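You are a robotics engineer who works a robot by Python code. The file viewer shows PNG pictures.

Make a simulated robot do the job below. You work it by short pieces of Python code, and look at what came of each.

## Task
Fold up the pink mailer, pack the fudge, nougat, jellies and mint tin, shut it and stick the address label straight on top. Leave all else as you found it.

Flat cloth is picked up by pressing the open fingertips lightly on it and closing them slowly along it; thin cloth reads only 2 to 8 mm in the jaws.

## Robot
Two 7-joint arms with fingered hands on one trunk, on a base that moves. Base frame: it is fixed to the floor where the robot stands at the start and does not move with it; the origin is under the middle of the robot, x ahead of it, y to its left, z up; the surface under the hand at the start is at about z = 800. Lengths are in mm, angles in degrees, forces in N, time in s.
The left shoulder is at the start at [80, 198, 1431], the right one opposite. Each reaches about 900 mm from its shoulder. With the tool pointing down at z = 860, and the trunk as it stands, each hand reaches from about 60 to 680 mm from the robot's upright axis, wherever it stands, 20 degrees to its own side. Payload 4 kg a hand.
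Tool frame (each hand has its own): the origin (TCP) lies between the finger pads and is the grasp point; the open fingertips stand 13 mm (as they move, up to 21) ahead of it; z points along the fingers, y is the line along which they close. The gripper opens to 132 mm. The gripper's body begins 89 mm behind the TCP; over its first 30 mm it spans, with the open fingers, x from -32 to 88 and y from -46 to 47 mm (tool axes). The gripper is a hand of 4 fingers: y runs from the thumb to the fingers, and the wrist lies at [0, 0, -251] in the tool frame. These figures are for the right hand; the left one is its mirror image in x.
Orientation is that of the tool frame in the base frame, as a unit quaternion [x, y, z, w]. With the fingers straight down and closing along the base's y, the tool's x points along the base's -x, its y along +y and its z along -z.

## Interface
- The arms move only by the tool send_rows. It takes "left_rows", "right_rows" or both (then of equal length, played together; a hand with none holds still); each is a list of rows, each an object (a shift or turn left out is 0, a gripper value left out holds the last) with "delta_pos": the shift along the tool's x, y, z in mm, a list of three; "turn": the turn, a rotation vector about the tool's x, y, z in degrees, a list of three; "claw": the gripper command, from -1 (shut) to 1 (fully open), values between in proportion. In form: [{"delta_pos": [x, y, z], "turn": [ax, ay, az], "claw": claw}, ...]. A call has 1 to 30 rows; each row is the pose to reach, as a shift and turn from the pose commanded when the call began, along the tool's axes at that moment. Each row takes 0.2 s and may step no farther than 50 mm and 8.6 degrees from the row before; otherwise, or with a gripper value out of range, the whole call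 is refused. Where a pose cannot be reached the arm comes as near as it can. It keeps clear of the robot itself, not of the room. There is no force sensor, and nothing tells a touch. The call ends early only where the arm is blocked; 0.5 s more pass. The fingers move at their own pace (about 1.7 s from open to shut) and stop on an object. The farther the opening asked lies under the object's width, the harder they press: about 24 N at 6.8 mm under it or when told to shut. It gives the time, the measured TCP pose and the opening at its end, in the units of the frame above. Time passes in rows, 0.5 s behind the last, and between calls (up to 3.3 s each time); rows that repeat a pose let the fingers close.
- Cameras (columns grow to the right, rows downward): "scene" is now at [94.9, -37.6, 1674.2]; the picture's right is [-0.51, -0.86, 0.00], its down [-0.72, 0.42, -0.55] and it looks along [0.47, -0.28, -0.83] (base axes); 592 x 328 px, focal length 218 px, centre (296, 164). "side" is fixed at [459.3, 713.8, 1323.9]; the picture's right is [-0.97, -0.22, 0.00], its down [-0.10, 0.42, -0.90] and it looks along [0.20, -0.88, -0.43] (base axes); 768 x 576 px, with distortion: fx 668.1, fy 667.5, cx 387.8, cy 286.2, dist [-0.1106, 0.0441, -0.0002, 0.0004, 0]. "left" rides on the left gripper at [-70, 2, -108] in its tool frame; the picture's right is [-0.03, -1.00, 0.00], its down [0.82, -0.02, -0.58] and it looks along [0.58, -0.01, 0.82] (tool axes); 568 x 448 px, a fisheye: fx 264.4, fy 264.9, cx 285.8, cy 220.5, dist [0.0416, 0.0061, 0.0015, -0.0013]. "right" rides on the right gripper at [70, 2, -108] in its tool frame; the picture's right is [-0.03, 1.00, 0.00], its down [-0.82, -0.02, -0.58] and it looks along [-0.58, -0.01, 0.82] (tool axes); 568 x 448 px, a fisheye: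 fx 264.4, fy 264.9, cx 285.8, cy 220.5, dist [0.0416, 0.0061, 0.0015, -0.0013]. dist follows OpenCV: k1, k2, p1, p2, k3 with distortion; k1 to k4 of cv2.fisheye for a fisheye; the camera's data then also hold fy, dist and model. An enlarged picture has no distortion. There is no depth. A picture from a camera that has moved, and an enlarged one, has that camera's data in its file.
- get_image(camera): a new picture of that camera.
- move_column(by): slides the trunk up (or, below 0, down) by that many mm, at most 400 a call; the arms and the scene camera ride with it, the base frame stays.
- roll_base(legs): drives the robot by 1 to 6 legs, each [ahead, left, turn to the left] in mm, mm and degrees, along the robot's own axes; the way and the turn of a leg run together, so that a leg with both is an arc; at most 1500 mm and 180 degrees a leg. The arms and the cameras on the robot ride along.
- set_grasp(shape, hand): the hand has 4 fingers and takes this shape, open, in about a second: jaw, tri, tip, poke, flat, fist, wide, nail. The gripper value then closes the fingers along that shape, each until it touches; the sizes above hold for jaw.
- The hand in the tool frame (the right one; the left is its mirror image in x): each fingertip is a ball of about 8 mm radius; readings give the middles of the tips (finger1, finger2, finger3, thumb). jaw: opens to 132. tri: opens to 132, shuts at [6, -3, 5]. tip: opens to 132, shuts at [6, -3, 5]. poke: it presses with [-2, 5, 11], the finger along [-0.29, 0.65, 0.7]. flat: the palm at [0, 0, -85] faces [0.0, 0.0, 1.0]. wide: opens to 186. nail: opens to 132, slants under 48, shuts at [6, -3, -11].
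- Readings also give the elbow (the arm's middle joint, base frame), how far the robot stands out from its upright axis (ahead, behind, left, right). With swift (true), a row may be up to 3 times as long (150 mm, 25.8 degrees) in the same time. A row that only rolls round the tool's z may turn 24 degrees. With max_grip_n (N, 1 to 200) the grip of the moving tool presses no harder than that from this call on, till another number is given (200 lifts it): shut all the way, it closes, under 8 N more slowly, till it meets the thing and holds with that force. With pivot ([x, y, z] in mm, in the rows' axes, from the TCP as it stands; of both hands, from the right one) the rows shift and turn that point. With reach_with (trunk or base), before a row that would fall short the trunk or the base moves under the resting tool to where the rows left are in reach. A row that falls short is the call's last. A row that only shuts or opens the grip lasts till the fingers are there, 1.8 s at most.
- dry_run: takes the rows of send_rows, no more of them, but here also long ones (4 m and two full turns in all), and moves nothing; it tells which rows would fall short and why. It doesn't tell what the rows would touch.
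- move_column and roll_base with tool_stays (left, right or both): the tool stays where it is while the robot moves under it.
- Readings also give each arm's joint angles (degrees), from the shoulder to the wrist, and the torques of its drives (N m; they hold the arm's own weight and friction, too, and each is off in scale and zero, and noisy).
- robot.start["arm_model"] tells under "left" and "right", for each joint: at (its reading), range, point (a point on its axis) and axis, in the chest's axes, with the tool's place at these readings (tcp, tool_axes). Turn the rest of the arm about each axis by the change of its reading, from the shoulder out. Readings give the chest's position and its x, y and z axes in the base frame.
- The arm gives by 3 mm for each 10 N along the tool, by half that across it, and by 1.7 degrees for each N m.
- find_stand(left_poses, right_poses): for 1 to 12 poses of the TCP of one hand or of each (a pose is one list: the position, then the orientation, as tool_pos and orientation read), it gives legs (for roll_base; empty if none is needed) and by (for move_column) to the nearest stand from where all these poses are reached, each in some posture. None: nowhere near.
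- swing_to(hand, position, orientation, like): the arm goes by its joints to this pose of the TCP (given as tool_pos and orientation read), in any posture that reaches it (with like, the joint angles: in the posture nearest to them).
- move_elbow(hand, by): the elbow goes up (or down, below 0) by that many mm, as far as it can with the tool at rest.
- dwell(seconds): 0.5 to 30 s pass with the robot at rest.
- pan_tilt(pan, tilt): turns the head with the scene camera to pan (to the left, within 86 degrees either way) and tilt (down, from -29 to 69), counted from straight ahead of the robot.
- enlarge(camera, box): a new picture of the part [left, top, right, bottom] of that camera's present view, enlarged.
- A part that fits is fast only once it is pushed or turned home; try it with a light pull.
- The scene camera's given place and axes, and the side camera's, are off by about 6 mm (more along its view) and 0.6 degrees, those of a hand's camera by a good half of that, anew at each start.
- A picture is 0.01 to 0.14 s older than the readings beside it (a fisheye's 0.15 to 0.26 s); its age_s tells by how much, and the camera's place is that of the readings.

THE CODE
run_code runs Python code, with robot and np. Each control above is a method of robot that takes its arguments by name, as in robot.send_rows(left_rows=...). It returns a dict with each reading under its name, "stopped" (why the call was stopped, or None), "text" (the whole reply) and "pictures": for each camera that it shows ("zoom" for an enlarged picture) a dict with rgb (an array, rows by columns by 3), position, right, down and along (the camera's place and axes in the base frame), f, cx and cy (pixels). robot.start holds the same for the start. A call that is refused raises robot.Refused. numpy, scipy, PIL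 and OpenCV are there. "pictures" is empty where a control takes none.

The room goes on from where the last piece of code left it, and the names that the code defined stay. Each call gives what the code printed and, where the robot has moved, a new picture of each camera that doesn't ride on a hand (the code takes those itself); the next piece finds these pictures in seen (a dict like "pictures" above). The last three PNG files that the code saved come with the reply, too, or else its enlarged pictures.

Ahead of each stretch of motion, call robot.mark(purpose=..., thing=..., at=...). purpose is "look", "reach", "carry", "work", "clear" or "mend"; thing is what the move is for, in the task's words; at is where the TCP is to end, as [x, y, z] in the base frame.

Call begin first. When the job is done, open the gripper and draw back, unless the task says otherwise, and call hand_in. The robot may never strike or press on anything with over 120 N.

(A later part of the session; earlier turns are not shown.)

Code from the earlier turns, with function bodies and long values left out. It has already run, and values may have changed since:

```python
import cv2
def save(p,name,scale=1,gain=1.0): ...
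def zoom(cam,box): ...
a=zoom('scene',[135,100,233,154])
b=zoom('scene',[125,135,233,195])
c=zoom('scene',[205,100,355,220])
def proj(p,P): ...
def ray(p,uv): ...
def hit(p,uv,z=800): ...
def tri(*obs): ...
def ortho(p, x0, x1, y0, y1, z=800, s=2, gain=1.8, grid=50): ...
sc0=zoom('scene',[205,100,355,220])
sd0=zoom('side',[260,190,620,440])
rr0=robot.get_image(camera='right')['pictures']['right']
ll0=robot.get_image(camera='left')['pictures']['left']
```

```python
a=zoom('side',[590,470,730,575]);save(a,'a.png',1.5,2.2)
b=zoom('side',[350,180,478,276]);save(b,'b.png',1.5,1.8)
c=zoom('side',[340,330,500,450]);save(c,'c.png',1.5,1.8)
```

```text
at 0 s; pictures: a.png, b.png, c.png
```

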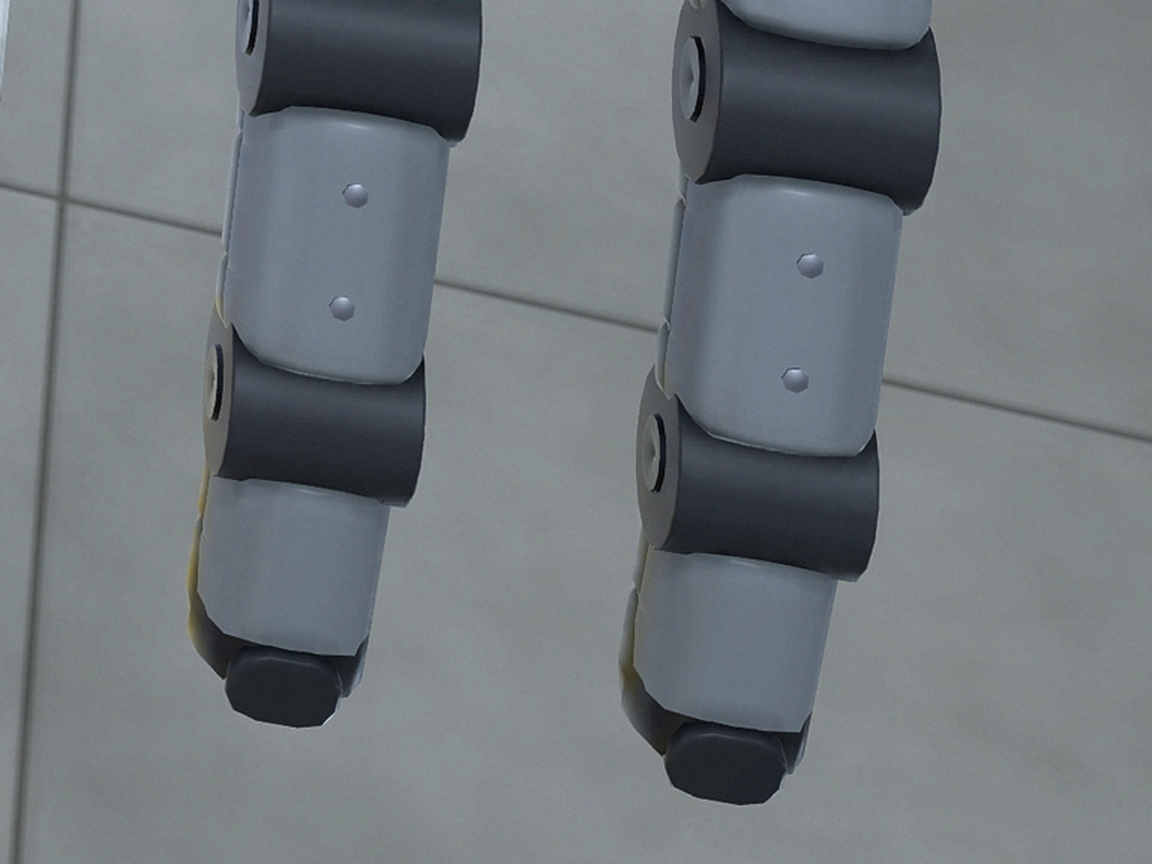

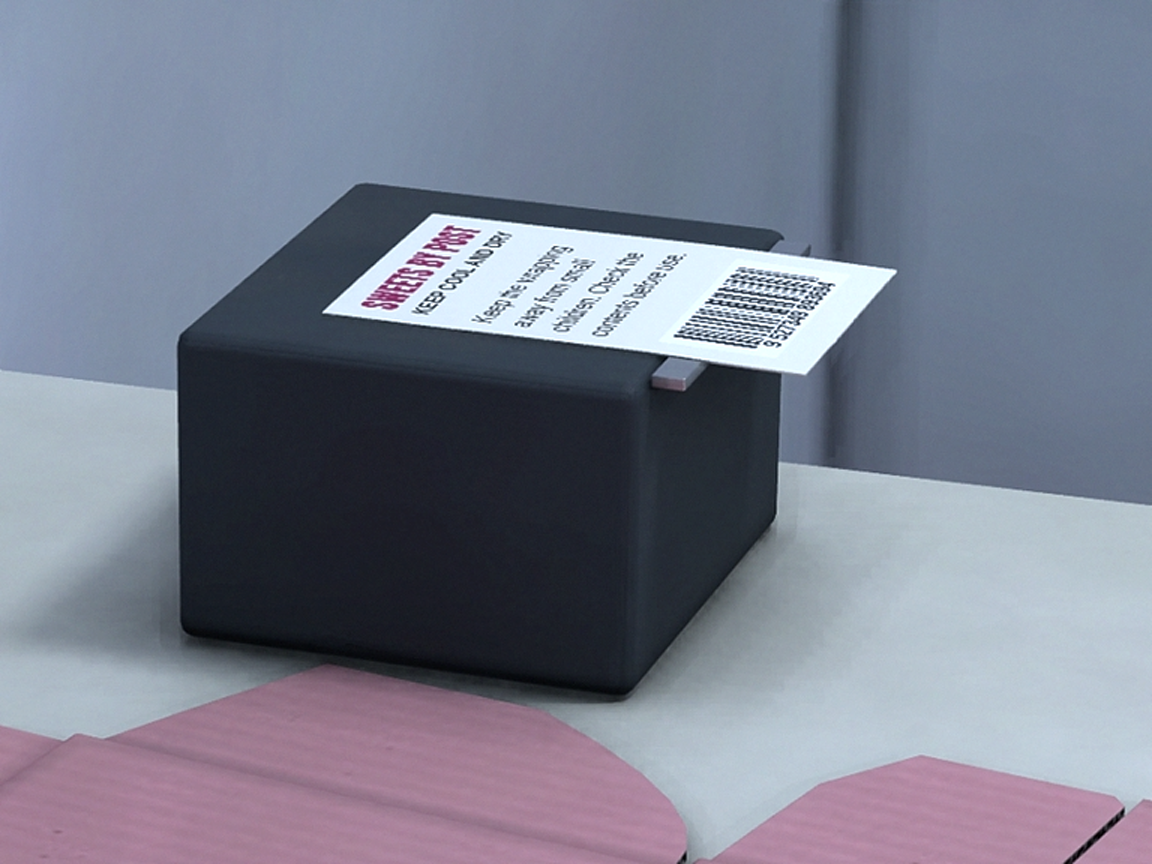

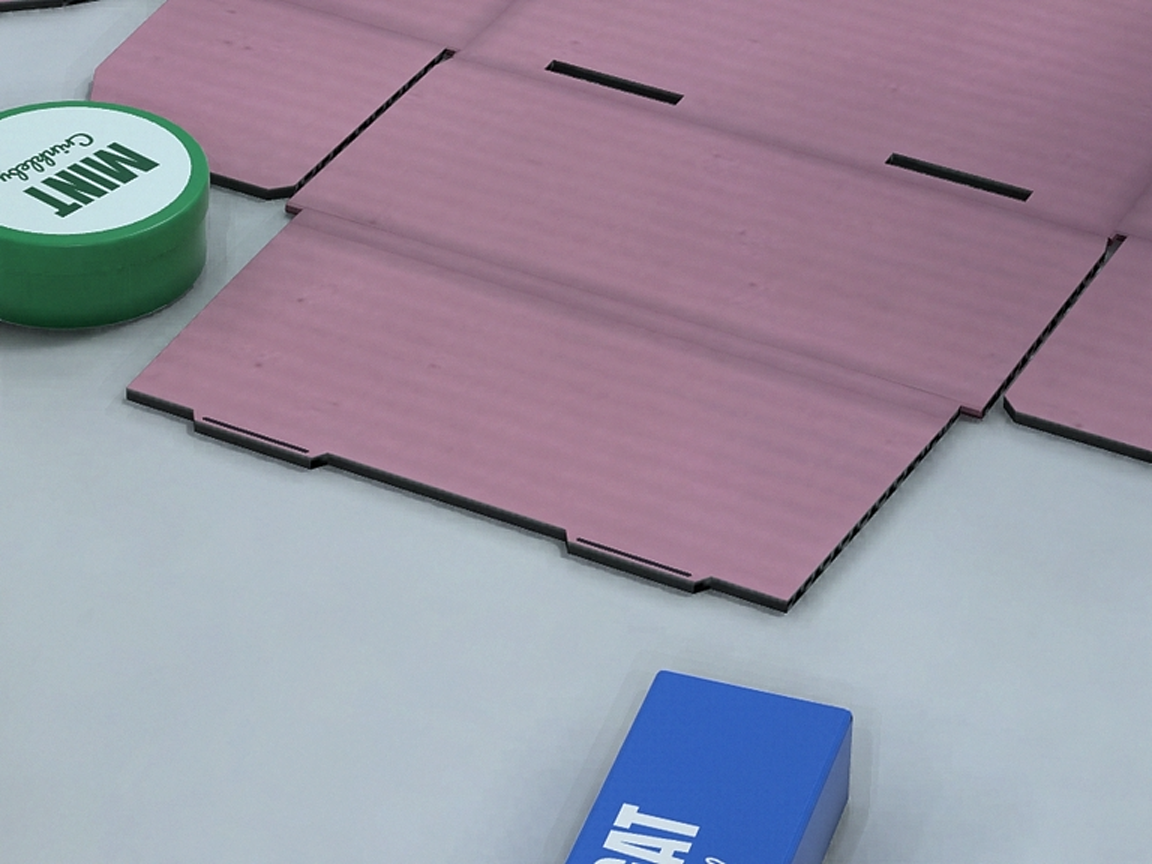

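```python
scA=zoom('scene',[120,80,400,290]); 
save(ortho(scA,230,1080,-750,420,s=1.1),'a.png')
z=zoom('scene',[185,125,245,165]);save(z,'b.png',2,2.0)
z2=zoom('side',[215,265,325,375]);save(z2,'c.png',1.5,2.0)
```

```text
at 0 s; pictures: a.png, b.png, c.png
```

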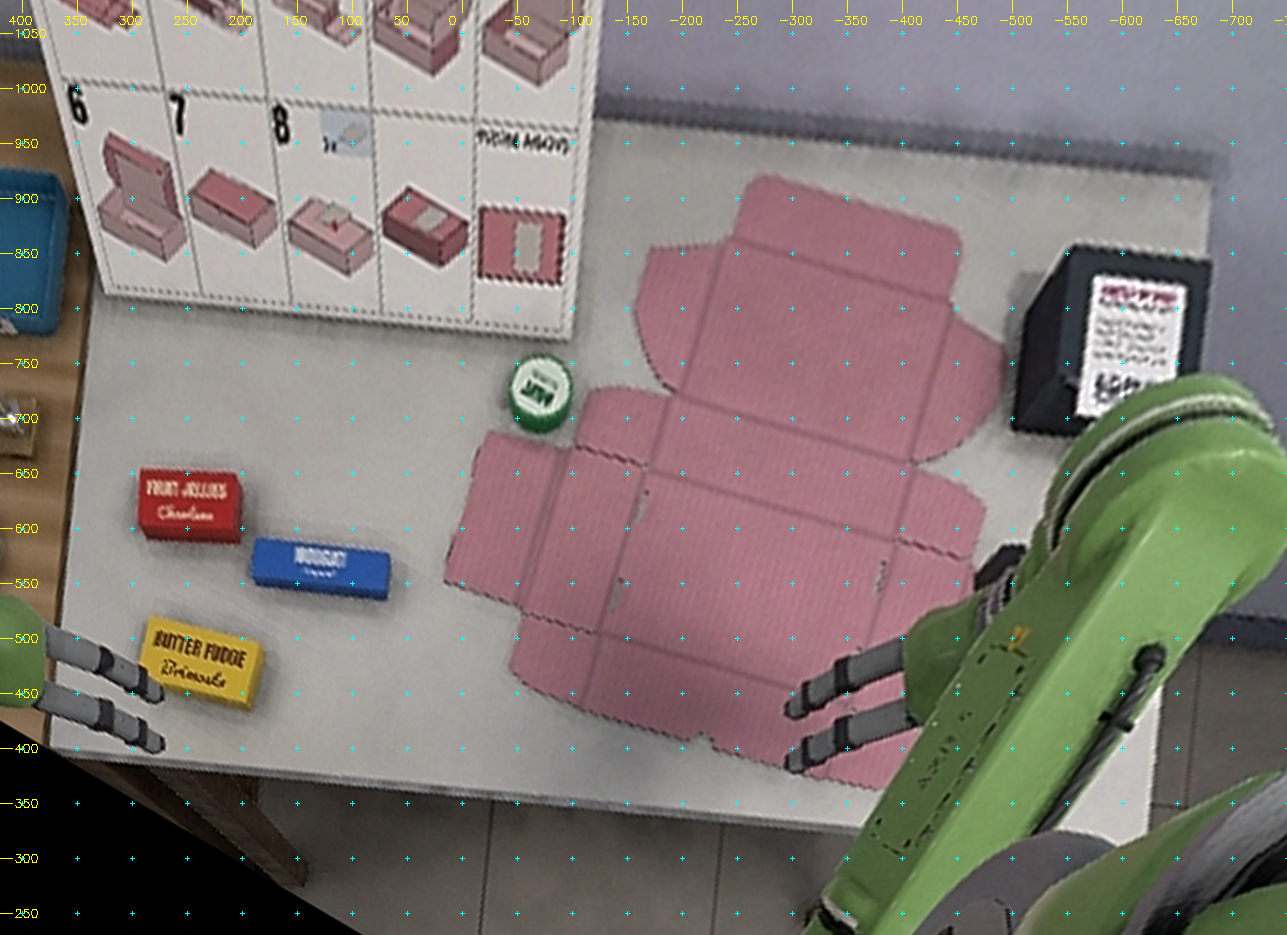

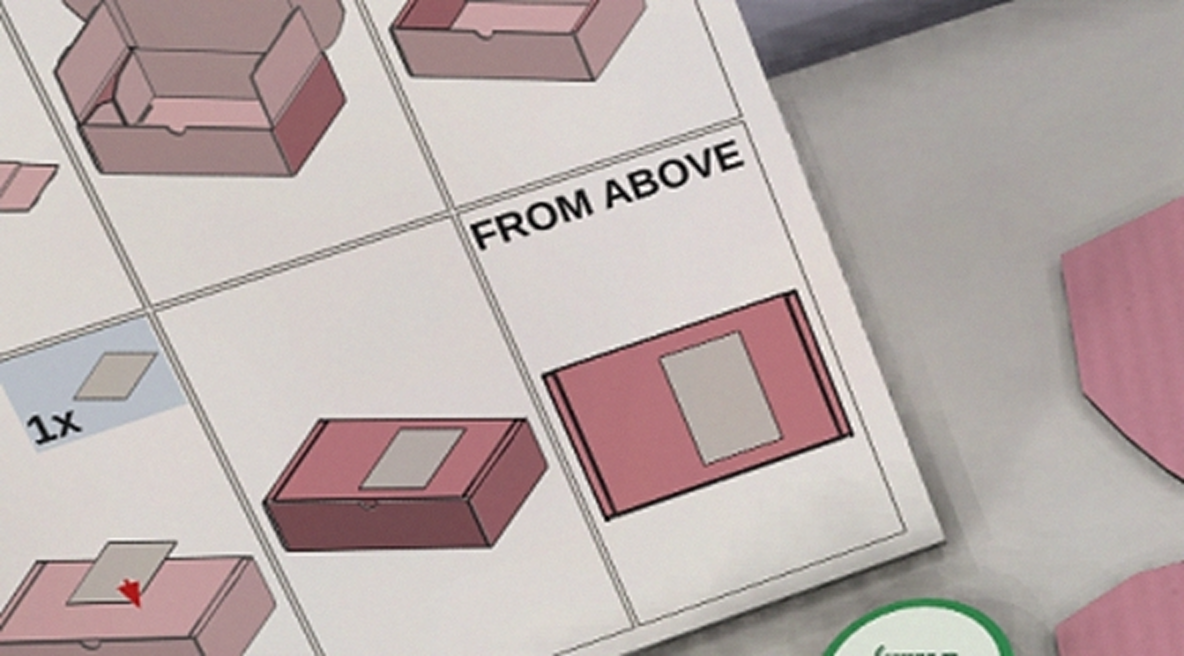

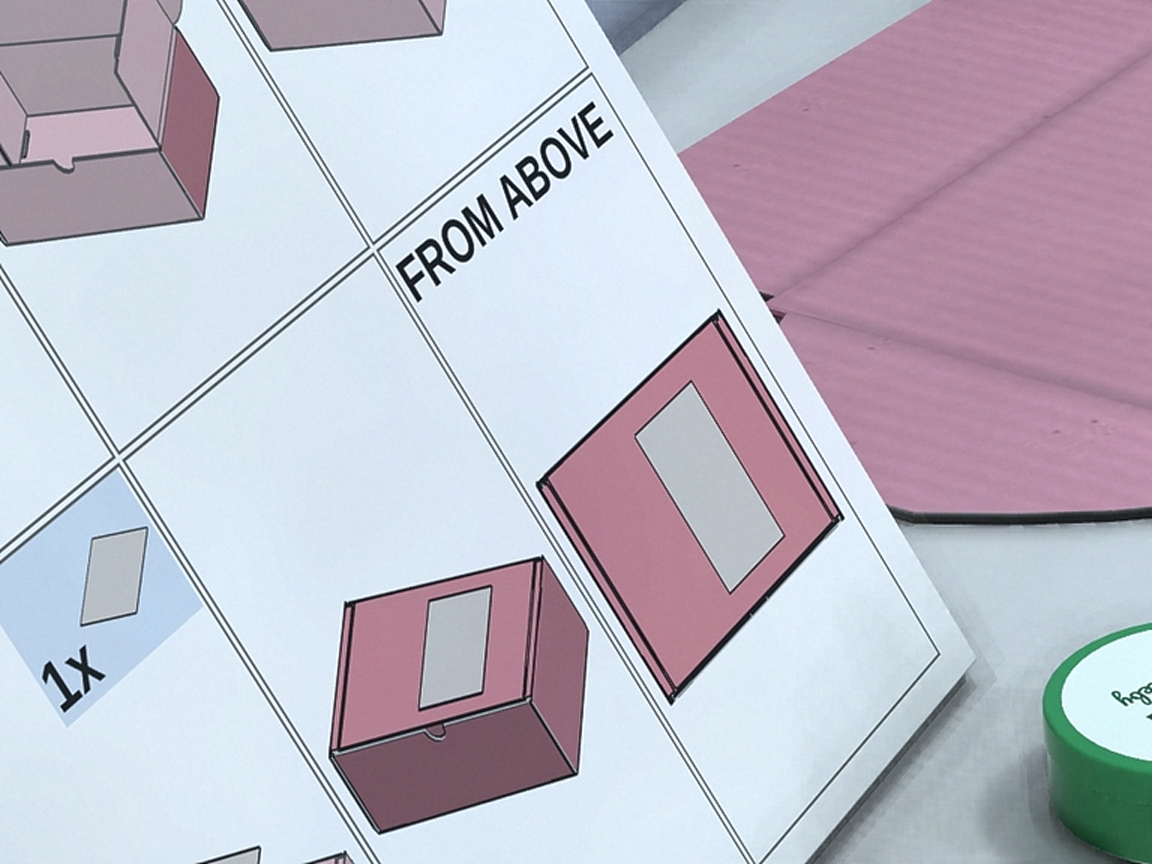

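```python
from scipy.spatial.transform import Rotation as Rot
class Fr:
    # box frame: a = to the back (like x), b = to the left (like y), z up from table
    def __init__(s,x,y,ang,z=800.): s.o=np.array([x,y,z],float);s.ang=ang;s.R=Rot.from_euler('z',ang,degrees=True).as_matrix()
    def w(s,p): return np.asarray(p,float)@s.R.T+s.o
    def l(s,P): return (np.asarray(P,float)-s.o)@s.R
def orthoF(ps,F,a0,a1,b0,b1,z=3,s=2,gain=1.8,grid=50):
    if isinstance(ps,dict): ps=[ps]
    xs=a1-(np.arange(int((a1-a0)*s))+.5)/s; ys=b1-(np.arange(int((b1-b0)*s))+.5)/s
    Y,X=np.meshgrid(ys,xs);P=F.w(np.stack([X,Y,np.full_like(X,z)],-1))
    out=np.zeros(X.shape+(3,),np.uint8)
    for p in ps:
        uv=proj(p,P).astype(np.float32);h,w=p['rgb'].shape[:2]
        im=cv2.remap(p['rgb'],uv[...,0]-.5,uv[...,1]-.5,cv2.INTER_CUBIC)
        m=(uv[...,0]>2)&(uv[...,0]<w-2)&(uv[...,1]>2)&(uv[...,1]<h-2)
        out[m]=im[m]
    im=np.clip(out*float(gain),0,255).astype(np.uint8).copy()
    if grid:
        for x in range(int(np.ceil(a0/grid))*grid,int(a1)+1,grid):
            r=int((a1-x)*s);cv2.line(im,(0,r),(12,r),(255,255,0),1);cv2.putText(im,str(x),(14,r+4),0,.4,(255,255,0),1)
            for y in range(int(np.ceil(b0/grid))*grid,int(b1)+1,grid):
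                c=int((b1-y)*s);cv2.drawMarker(im,(c,r),(0,255,255),cv2.MARKER_CROSS,5,1)
        for y in range(int(np.ceil(b0/grid))*grid,int(b1)+1,grid):
            c=int((b1-y)*s);cv2.line(im,(c,0),(c,12),(255,255,0),1);cv2.putText(im,str(y),(c-14,24),0,.4,(255,255,0),1)
    return im
F0=Fr(547,-259,-16)
scP=[zoom('scene',b) for b in ([215,110,313,165],[260,100,358,155],[215,140,313,195],[260,140,358,195],[215,170,313,225],[260,170,358,225])]
sdP=[zoom('side',[x,y,x+160,y+120]) for x in (270,370,470) for y in (235,315)]
save(orthoF(scP,F0,-170,390,-300,300),'a.png');save(orthoF(sdP,F0,-170,390,-300,300),'b.png')
rrz=zoom('right',[140,120,440,370]);save(orthoF([rr0,rrz],F0,-170,390,-300,300,gain=1.5),'c.png')
```

```text
at 0 s; pictures: a.png, b.png, c.png
```

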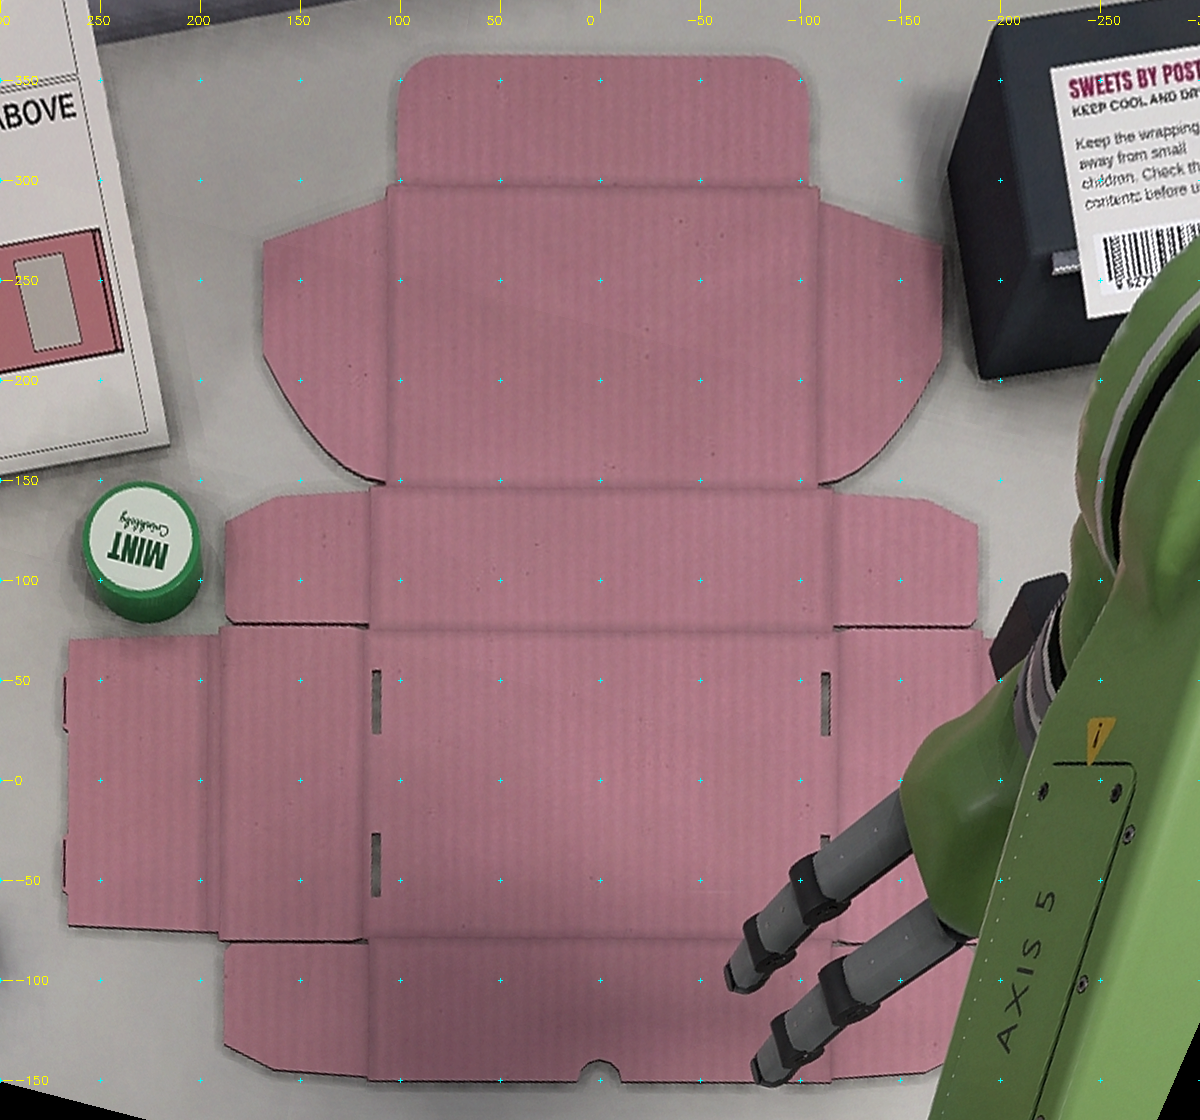

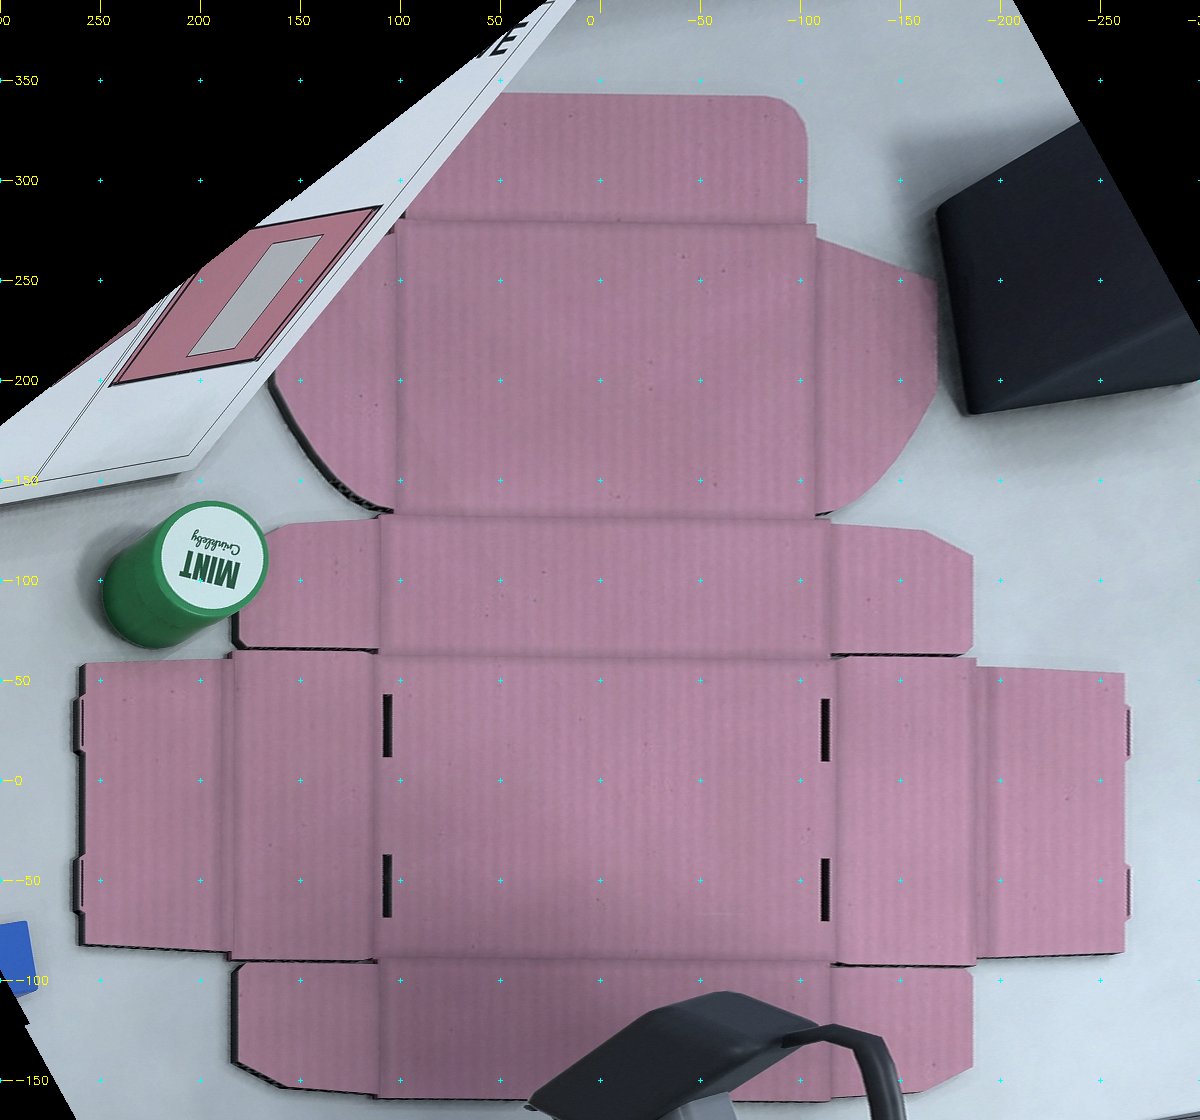

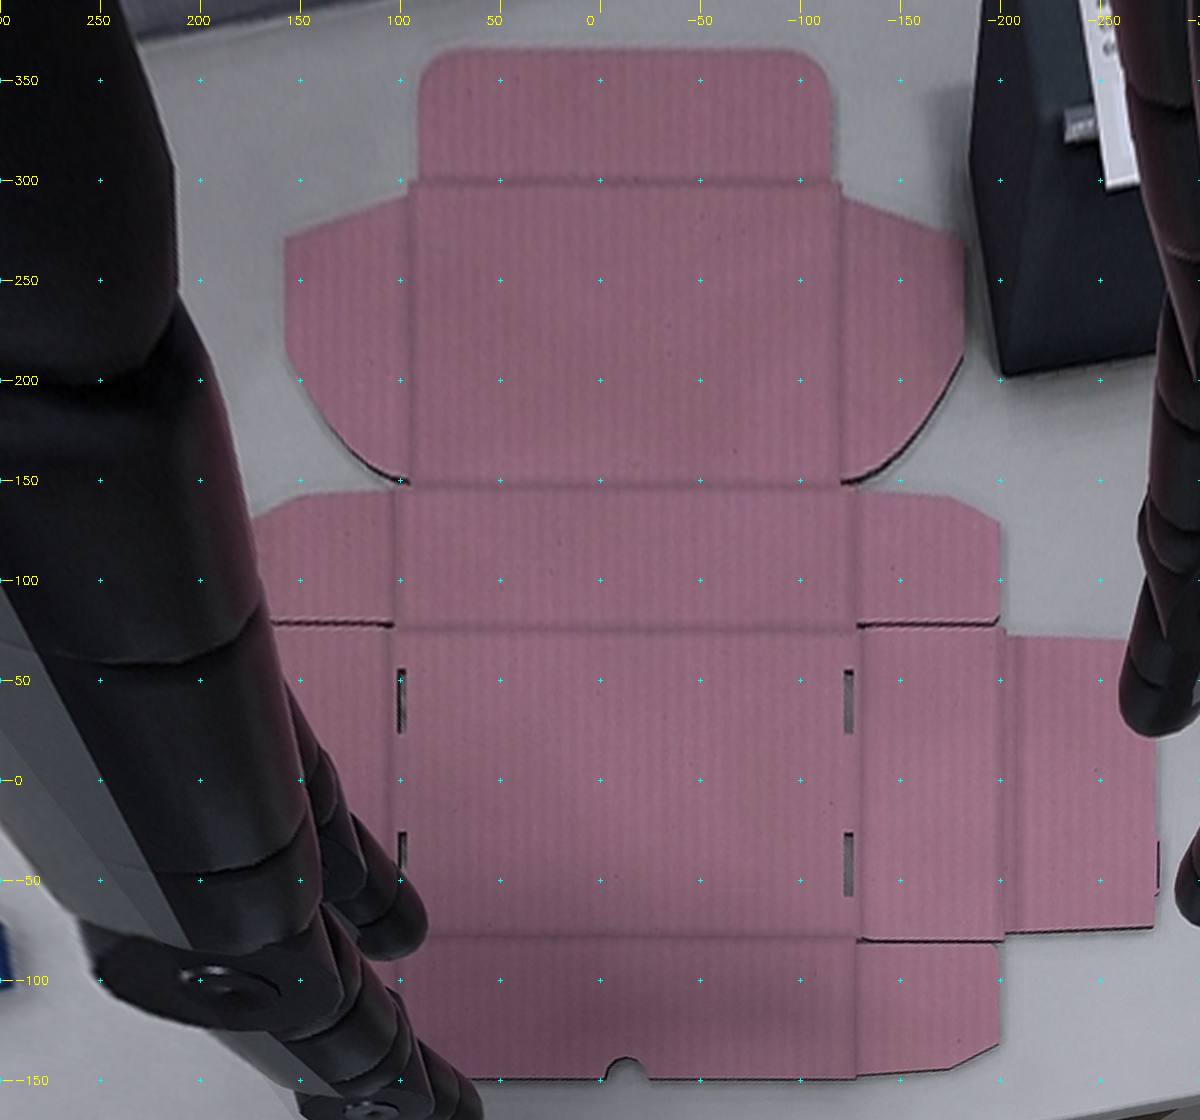

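```python
a=zoom('right',[80,155,190,275]);save(a,'a.png',2,3.0)
b=zoom('right',[370,150,480,270]);save(b,'b.png',2,3.0)
c=zoom('side',[560,250,768,575]);save(c,'c.png',1.6,2.2)
print(robot.start['arm_model'].keys())
print([m for m in dir(robot) if not m.startswith('_')])
```

```text
dict_keys(['left', 'right'])
['Refused', 'start']
at 0 s; pictures: a.png, b.png, c.png
```

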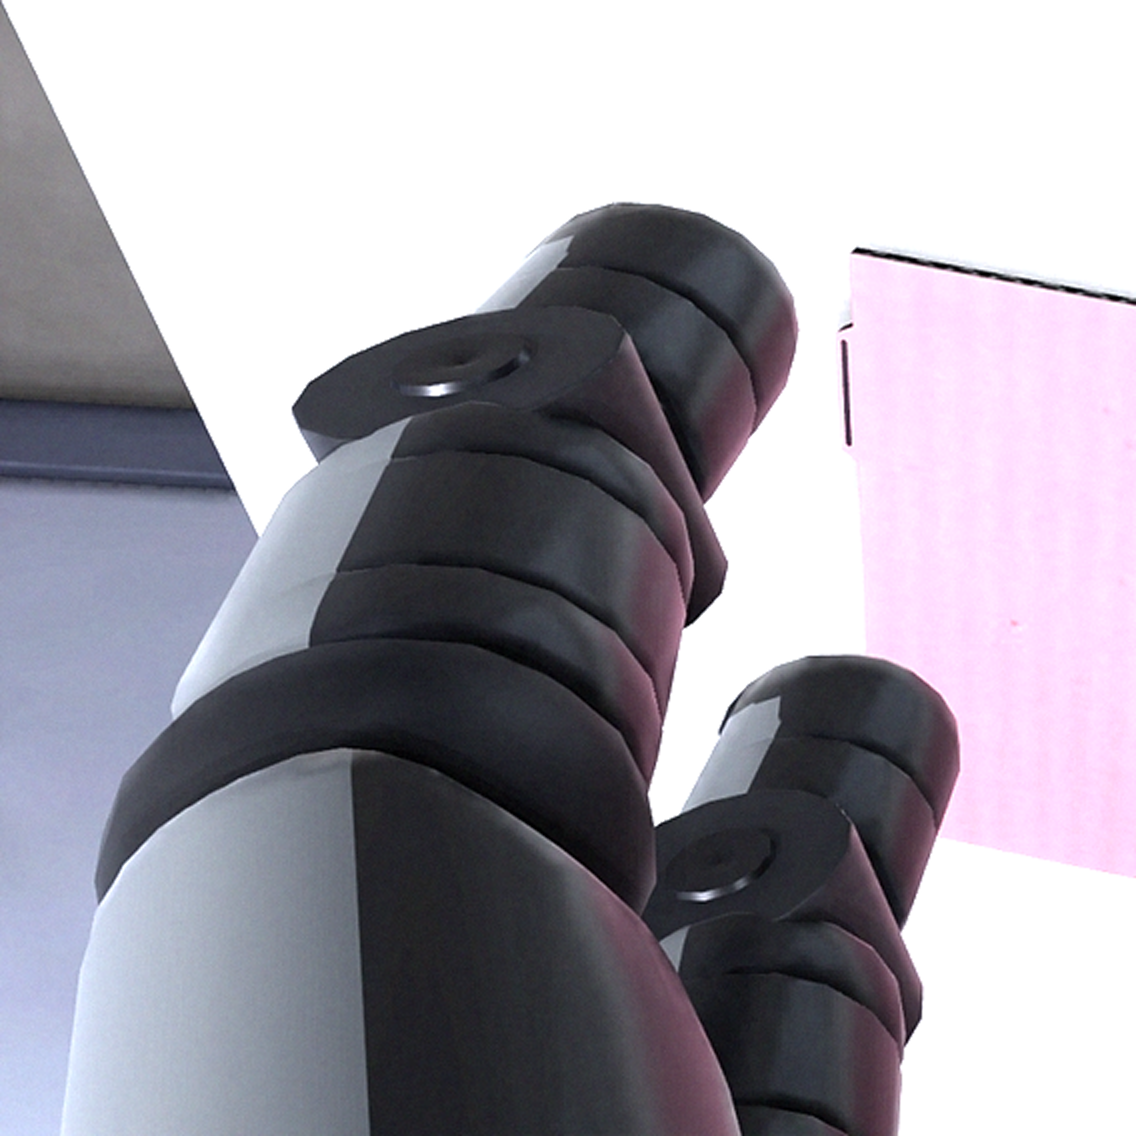

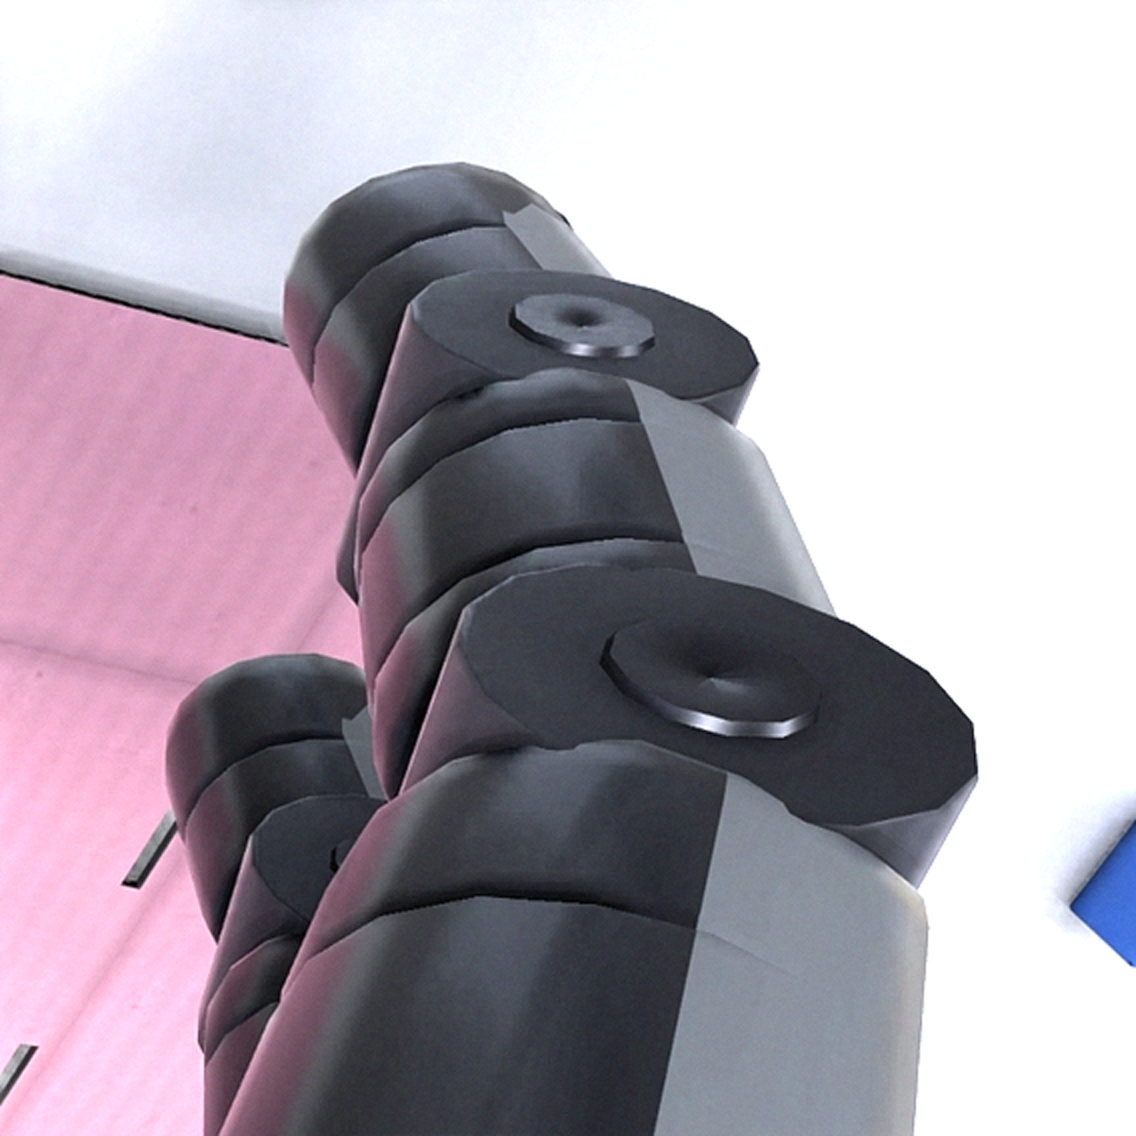

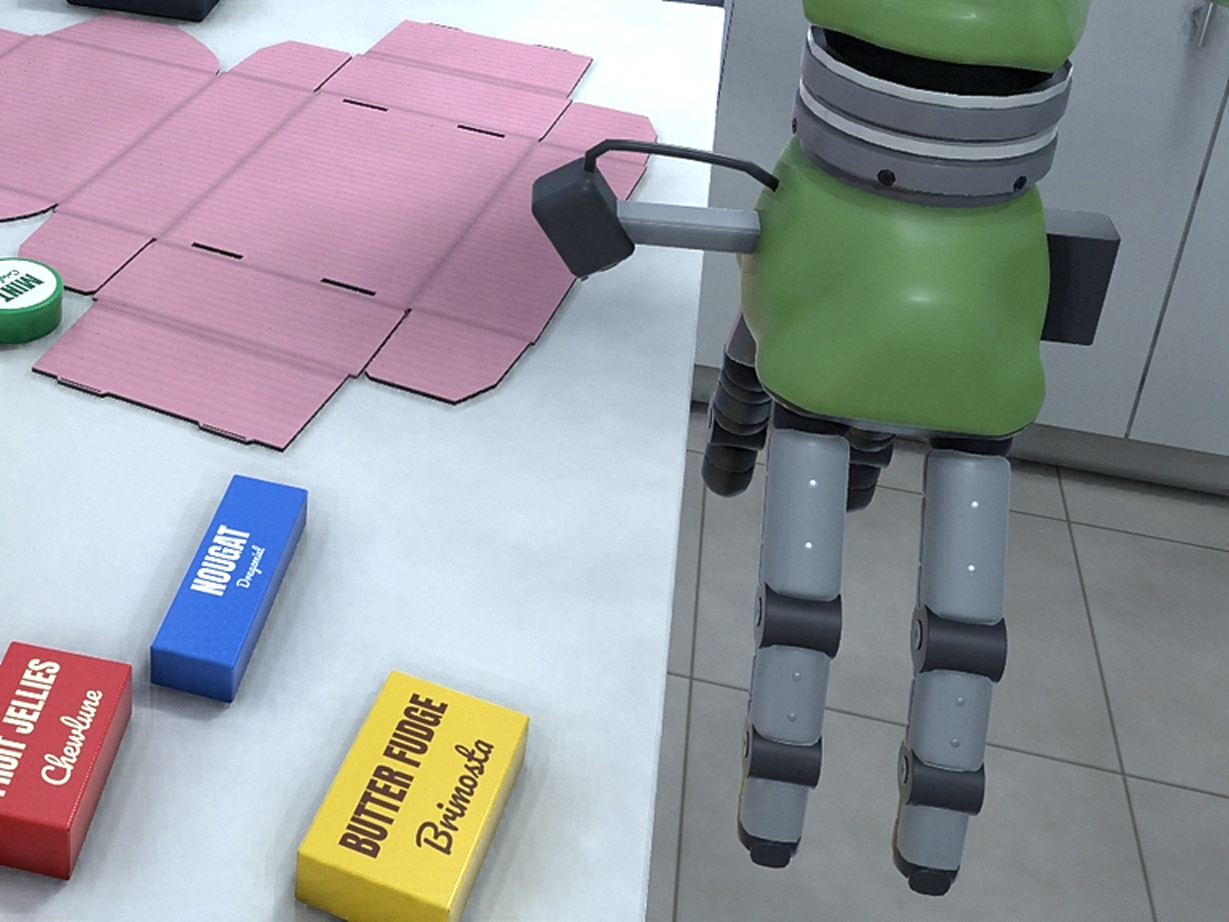

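```python
from scipy.optimize import least_squares
CAL={c:np.zeros(6) for c in ('scene','side','left','right')}
def cal(p,name,d=None):
    d=CAL[name] if d is None else d
    M=np.stack([p['right'],p['down'],p['along']],1)
    U,_,Vt=np.linalg.svd(M);M=U@Vt
    M2=M@Rot.from_rotvec(np.radians(d[3:])).as_matrix()
    q=dict(p);q['position']=p['position']+M@d[:3];q['right'],q['down'],q['along']=M2.T
    return q
def o2uv(p,F,px,a1=390,b1=300,s=2,z=3):
    return proj(p,F.w([a1-px[1]/s,b1-px[0]/s,z]))
S0=robot.start['pictures']
feat={'scene':dict(sBL=(376.5,702),sFL=(376,864.5),sBR=(826,704),iLb=(69,639),iLf=(68.5,925),fR=(943,247),lR=(819,187),eBR=(977,526),notch=(600,1060),fwL=(368,1080),fL=(263.5,242)),
 'side':dict(sBL=(387.5,725.5),sFL=(387.5,886),sBR=(825.5,730),sFR=(825.5,889.5),iLb=(86,663),iLf=(85,943),fR=(938,282),lR=(816,224),eBR=(973,556),iRf=(1124,953),fwL=(379,1097)),
 'right':dict(sBL=(401.5,701),sBR=(849,701.5),sFR=(849,864),fR=(964,237),lR=(841,182),eBR=(1000,523),notch=(627,1057),iRf=(1154,927),fL=(285,239))}
OBS=[]
for c,d in feat.items():
    for k,px in d.items(): OBS.append((c,S0[c],o2uv(S0[c],F0,px),k,0.0007))
def BA(OBS,known=[],zprior=(803,4)):
    ids=sorted({o[3] for o in OBS});names=list(CAL)
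    P0=np.array([hit(next(o for o in OBS if o[3]==k)[1],next(o for o in OBS if o[3]==k)[2],803)[:2] for k in ids])
    def res(x):
        D={n:x[6*i:6*i+6] for i,n in enumerate(names)};z=x[24];P=x[25:].reshape(-1,2);r=[]
        for c,p,uv,k,sg in OBS:
            r+=list((proj(cal(p,c,D[c]),np.r_[P[ids.index(k)],z])-uv)/p['f']/sg)
        for c,p,uv,X,sg in known:
            r+=list((proj(cal(p,c,D[c]),X)-uv)/p['f']/sg)
        for n in names:
            k=1 if n in('scene','side') else .55
            r+=list(D[n][:3]/(np.array([4,4,7])*k))+list(D[n][3:]/(.45*k))
        r.append((z-zprior[0])/zprior[1])
        return np.array(r)
    s=least_squares(res,np.r_[np.zeros(24),803,P0.ravel()],loss='soft_l1',f_scale=2)
    x=s.x;cov=np.linalg.pinv(s.jac.T@s.jac);sd=np.sqrt(np.diag(cov))
    for i,n in enumerate(names): CAL[n]=x[6*i:6*i+6];print(n,CAL[n].round(2),sd[6*i:6*i+6].round(2))
    print('z',x[24].round(1),sd[24].round(1),'rms',np.sqrt(np.mean(s.fun**2)).round(2))
    return {k:np.r_[x[25+2*i:27+2*i],x[24]] for i,k in enumerate(ids)}
PT=BA(OBS)
for k,v in PT.items(): print(k,v.round(1),F0.l(v).round(1))
save(ortho(cal(rr0,'right'),-400,800,-1000,600,z=0,s=.7,gain=2,grid=100),'a.png')
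save(ortho(cal(ll0,'left'),-700,700,-900,700,z=0,s=.7,gain=2,grid=100),'b.png')
print('base e-stop',tri((cal(rr0,'right'),(845/2,62/2)),(cal(ll0,'left'),(662/2,295/2))))
print('base led',tri((cal(rr0,'right'),(691/2,45/2)),(cal(ll0,'left'),(803/2,307/2))))
```

```text
scene [ 6.35 -0.65  5.16  0.02  0.29 -0.23] [3.88 3.13 4.53 0.2  0.24 0.17]
side [-1.21  0.24 -2.77  0.3  -0.27 -0.04] [3.36 2.92 5.73 0.11 0.18 0.15]
left [-0.  0.  0. -0. -0.  0.] [2.2  2.2  3.85 0.25 0.25 0.25]
right [ 1.21  0.34 -1.06  0.34 -0.03  0.12] [2.19 1.96 2.87 0.16 0.18 0.15]
z 802.2 2.6 rms 0.4
eBR [ 612.6 -485.7  802.2] [ 125.6 -199.9    2.2]
fL [ 845.5 -182.5  802.2] [265.8 155.8   2.2]
fR [ 752.3 -507.4  802.2] [ 265.8 -182.2    2.2]
fwL [ 430.5 -117.8  802.2] [-150.9  103.6    2.2]
iLb [681.8 -35.1 802.2] [ 67.8 252.4   2.2]
iLf [545.4   4.4 802.2] [-74.1 252.7   2.2]
iRf [ 397.8 -504.3  802.2] [ -75.8 -276.9    2.2]
lR [ 796.6 -456.2  802.2] [ 294.3 -120.8    2.2]
notch [ 408.6 -232.2  802.2] [-140.4  -12.4    2.2]
sBL [ 610.2 -173.7  802.2] [37.3 99.4  2.2]
sBR [ 548.1 -388.6  802.2] [  36.8 -124.3    2.2]
sFL [ 532.2 -151.2  802.2] [-43.9  99.6   2.2]
sFR [ 470.3 -366.1  802.2] [ -44.2 -124.1    2.2]
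base e-stop (array([141.98989875, 128.92660248, 244.21172477]), [4.425072927324907, 4.425072927324911])
base led (array([ 140.66877215, -128.18134505,  241.44389815]), [7.0737550890385155, 7.07375508903845])
at 0 s; pictures: a.png, b.png
```

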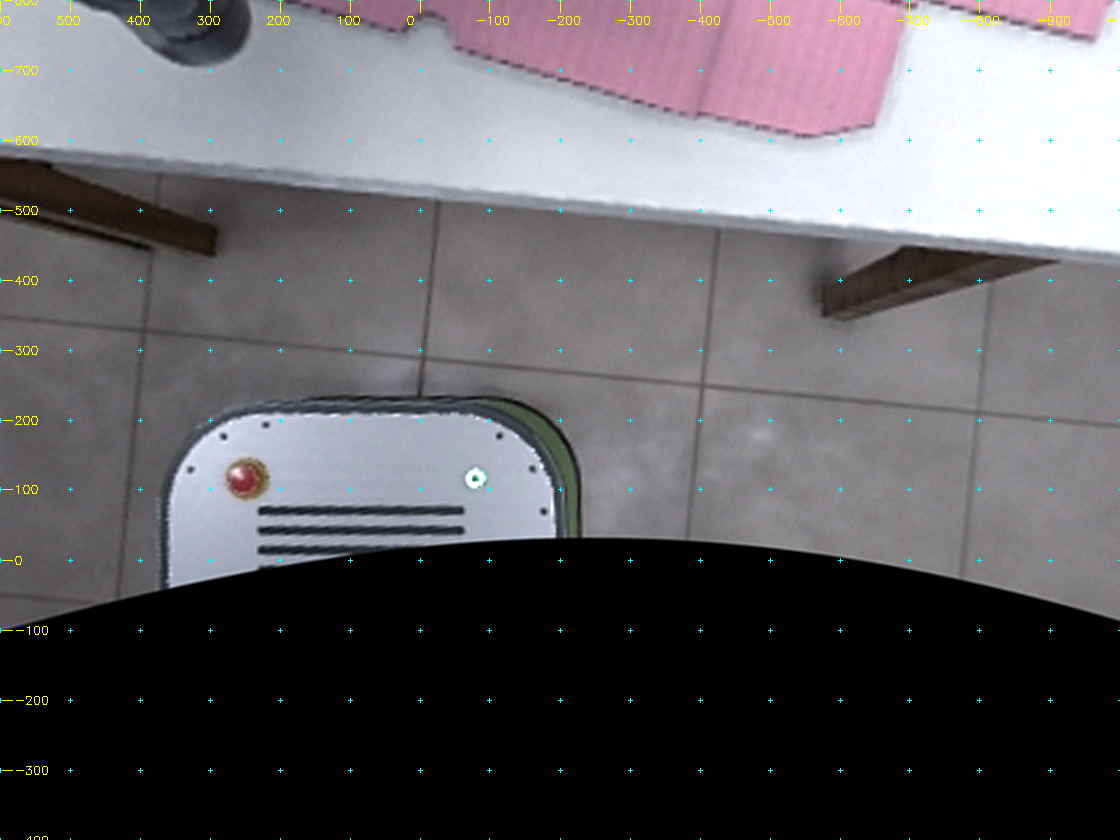

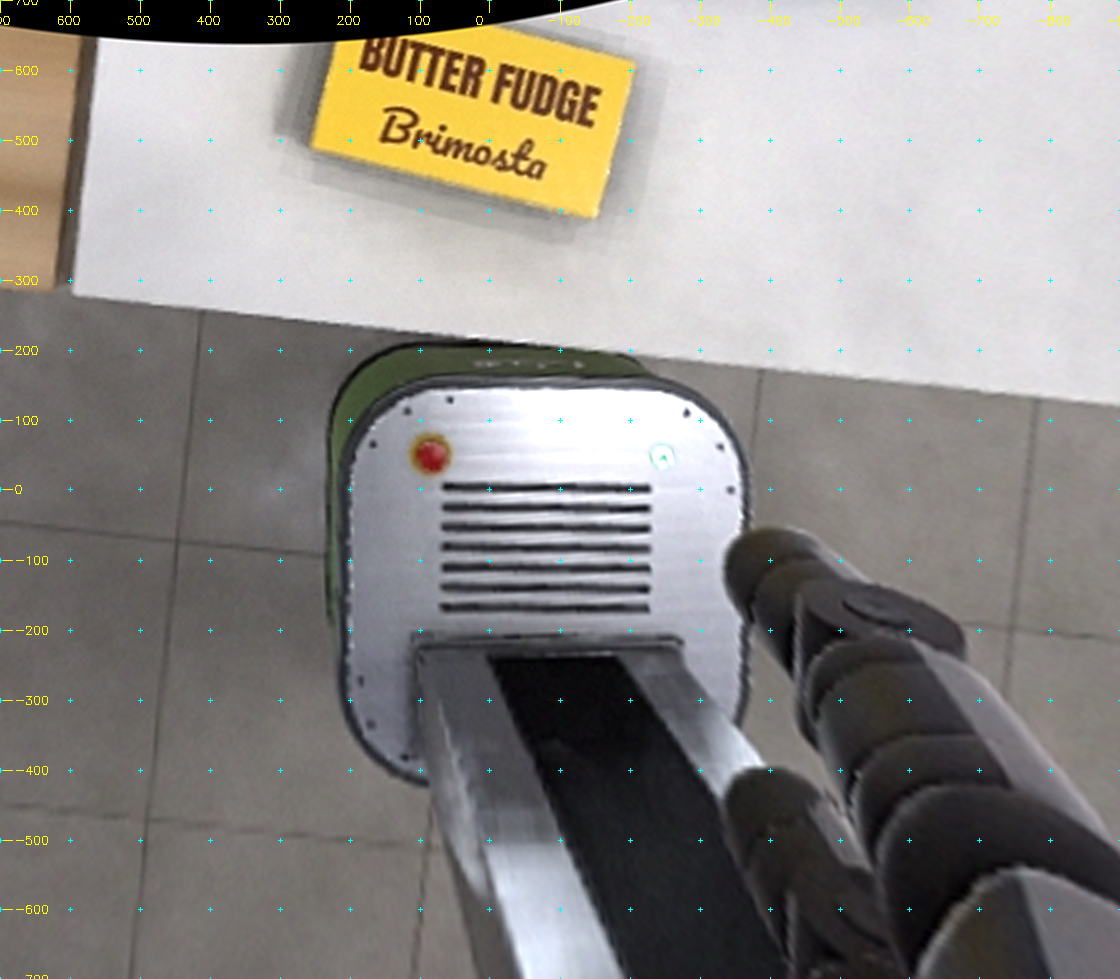

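```python
from scipy.spatial.transform import Slerp
TZ=799.5
F=Fr(540.2,-270.0,-16.0,TZ)
AM=robot.start['arm_model']
def unit(v): v=np.asarray(v,float);return v/np.linalg.norm(v)
def fk(h,q):
    m=AM[h];R=np.eye(3);t=np.zeros(3);pts=[];axs=[]
    for i in range(7):
        p=np.array(m['point'][i]);a=unit(m['axis'][i])
        pts.append(R@p+t);axs.append(R@a)
        Ri=Rot.from_rotvec(a*np.radians(q[i]-m['at'][i])).as_matrix()
        t=t+R@(p-Ri@p);R=R@Ri
    return R@np.array(m['tcp'])+t,R@np.array(m['tool_axes']).T,np.array(pts),np.array(axs)
def ik(h,P,R,q0,chest,it=80,margin=3):
    cp,cR=chest;P=cR.T@(np.asarray(P)-cp);R=cR.T@R
    rg=np.array(AM[h]['range']);q=np.array(q0,float)
    for i in range(it):
        p,Rc,pts,axs=fk(h,q)
        e=np.r_[(P-p)/300,Rot.from_matrix(R@Rc.T).as_rotvec()]
        if np.linalg.norm(e)<1e-4:break
        J=np.r_[np.cross(axs,p-pts).T/300,axs.T]
        n=np.linalg.norm(e)
        if n>.3:e=e*.3/n
        free=np.ones(7,bool)
        for k in range(4):
            Jf=J*free;dq=np.degrees(Jf.T@np.linalg.solve(Jf@Jf.T+1e-4*np.eye(6),e))
            bad=((q+dq<rg[:,0]+margin)&(dq<0))|((q+dq>rg[:,1]-margin)&(dq>0))
            if not (bad&free).any():break
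            free&=~bad
        q=np.clip(q+dq,rg[:,0]+margin,rg[:,1]-margin)
    p,Rc,pts,axs=fk(h,q)
    return q,np.linalg.norm(P-p),np.degrees(Rot.from_matrix(R@Rc.T).magnitude())
def ori(z,xh):
    z=unit(z);x=unit(np.array(xh,float)-np.dot(xh,z)*z);return np.stack([x,np.cross(z,x),z],1)
def oriy(z,yh):
    z=unit(z);y=unit(np.array(yh,float)-np.dot(yh,z)*z);return np.stack([np.cross(y,z),y,z],1)
cs=lambda d:np.cos(np.radians(d));sn=lambda d:np.sin(np.radians(d))
def chestD(D,b=0,z=1430): return F.w([-D,b,z-TZ]),F.R
def track(h,poses,q0,chest,n=6):
    q=np.array(q0,float);p,R,_,_=fk(h,q);p=chest[1]@p+chest[0];R=chest[1]@R;out=[]
    for nm,P1,R1 in poses:
        sl=Slerp([0,1],Rot.from_matrix([R,R1]));w=0
        for t in np.linspace(0,1,n+1)[1:]:
            q,ep,er=ik(h,p+(P1-p)*t,sl(t).as_matrix(),q,chest);w=max(w,ep+er*3)
        p,R=P1,R1;print(h,nm,q.round(0),round(ep,1),round(er,1),'worst',round(w,1))
    return q
def tp(tip,R,off): # box-frame tip position & rotation -> world TCP pose
    return F.w(np.array(tip)-R@np.array(off,float)),F.R@R
for D in (440,500):
    print('D',D);ch=chestD(D)
    track('right',[('fw',*tp([-150,-40,10],ori([cs(35),0,-sn(35)],[0,-1,0]),[0,74,5])),
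      ('fw2',*tp([-50,-40,60],ori([cs(60),0,-sn(60)],[0,-1,0]),[0,74,5])),
      ('ear',*tp([110,-190,10],ori([0,cs(25),-sn(25)],[-1,0,0]),[0,-74,5])),
      ('behind',*tp([70,-100,60],ori([-.3,.8,-.5],[-1,0,0]),[0,0,5])),
      ('side',*tp([0,-268,10],ori([0,cs(35),-sn(35)],[-1,0,0]),[0,-74,5])),
      ('roll',*tp([0,-115,30],ori([0,0,-1],[-1,0,0]),[0,0,5])),
      ('rollout',*tp([0,-115,30],ori([0,-.3,-1],[-1,0,0]),[0,0,5])),
      ],AM['right']['at'],ch)
    track('left',[('mid',*tp([-60,250,150],ori([0,0,-1],[0,-1,0]),[0,0,5])),('hold',*tp([0,30,11],ori([0.2,-.5,-.8],[1,0,0]),[0,0,5])),
      ('side',*tp([0,268,10],ori([0,-cs(35),-sn(35)],[1,0,0]),[0,74,5])),
      ('roll',*tp([0,115,30],ori([0,0,-1],[1,0,0]),[0,0,5]))],AM['left']['at'],ch)
```

```text
D 440
right fw [-75. -27.  -2. 107.  99.  84.  67.] 0.0 0.0 worst 0.0
right fw2 [-33. -13.   9. 105. 137.  90.   7.] 0.0 0.0 worst 0.0
right ear [ 18.   9.  10.  81. 158. 147.  23.] 102.1 27.8 worst 185.4
right behind [ 13.  19.  10.  55. 158. 152.   9.] 83.4 9.8 worst 179.7
right side [ 34.  13.  10.  57. 158. 152.  -4.] 32.3 5.2 worst 98.6
right roll [-13.   1.   8.  85. 142. 115.  65.] 0.0 0.0 worst 46.7
right rollout [-23.   5.   8.  78. 124. 120.  71.] 0.0 0.0 worst 0.0
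left mid [ 10. -26.  42.  95. 122. 145. -68.] 0.0 0.0 worst 0.0
left hold [-21.  -8.  15.  95. 153. 108.  82.] 67.9 20.3 worst 128.9
left side [ 44.  16.  15.  41. 153. 143. -12.] 116.2 9.4 worst 190.0
left roll [-13.  -3.  15.  80. 143. 114.  65.] 0.0 0.0 worst 123.9
D 500
right fw [-57. -23.  -2. 104. 107.  67.  61.] 0.0 0.0 worst 0.0
right fw2 [-27.  -4.   9.  95. 141.  88.   2.] 0.0 0.0 worst 0.0
right ear [ 17.  21.   9.  69. 160. 145.  23.] 122.3 26.2 worst 201.0
right behind [ 11.  17.   9.  69. 160. 151.  18.] 129.1 13.9 worst 194.4
right side [ 30.  13.   9.  69. 160. 151.   6.] 69.9 7.4 worst 155.0
right roll [-11.  21. -12.  82. 144. 112.  65.] 0.0 0.0 worst 73.4
right rollout [-20.  26. -13.  75. 126. 115.  72.] 0.0 0.0 worst 0.0
left mid [  8. -13.  39.  85. 123. 144. -65.] 0.0 0.0 worst 0.0
left hold [-17.   2.  14.  83. 155. 107.  78.] 66.9 20.2 worst 127.6
left side [ 39.  20.  14.  41. 155. 141.  -6.] 140.7 12.7 worst 212.6
left roll [-11.   9.  13.  67. 145. 109.  66.] 0.0 0.0 worst 151.6
at 0 s; pictures: none, as the robot has not moved
```

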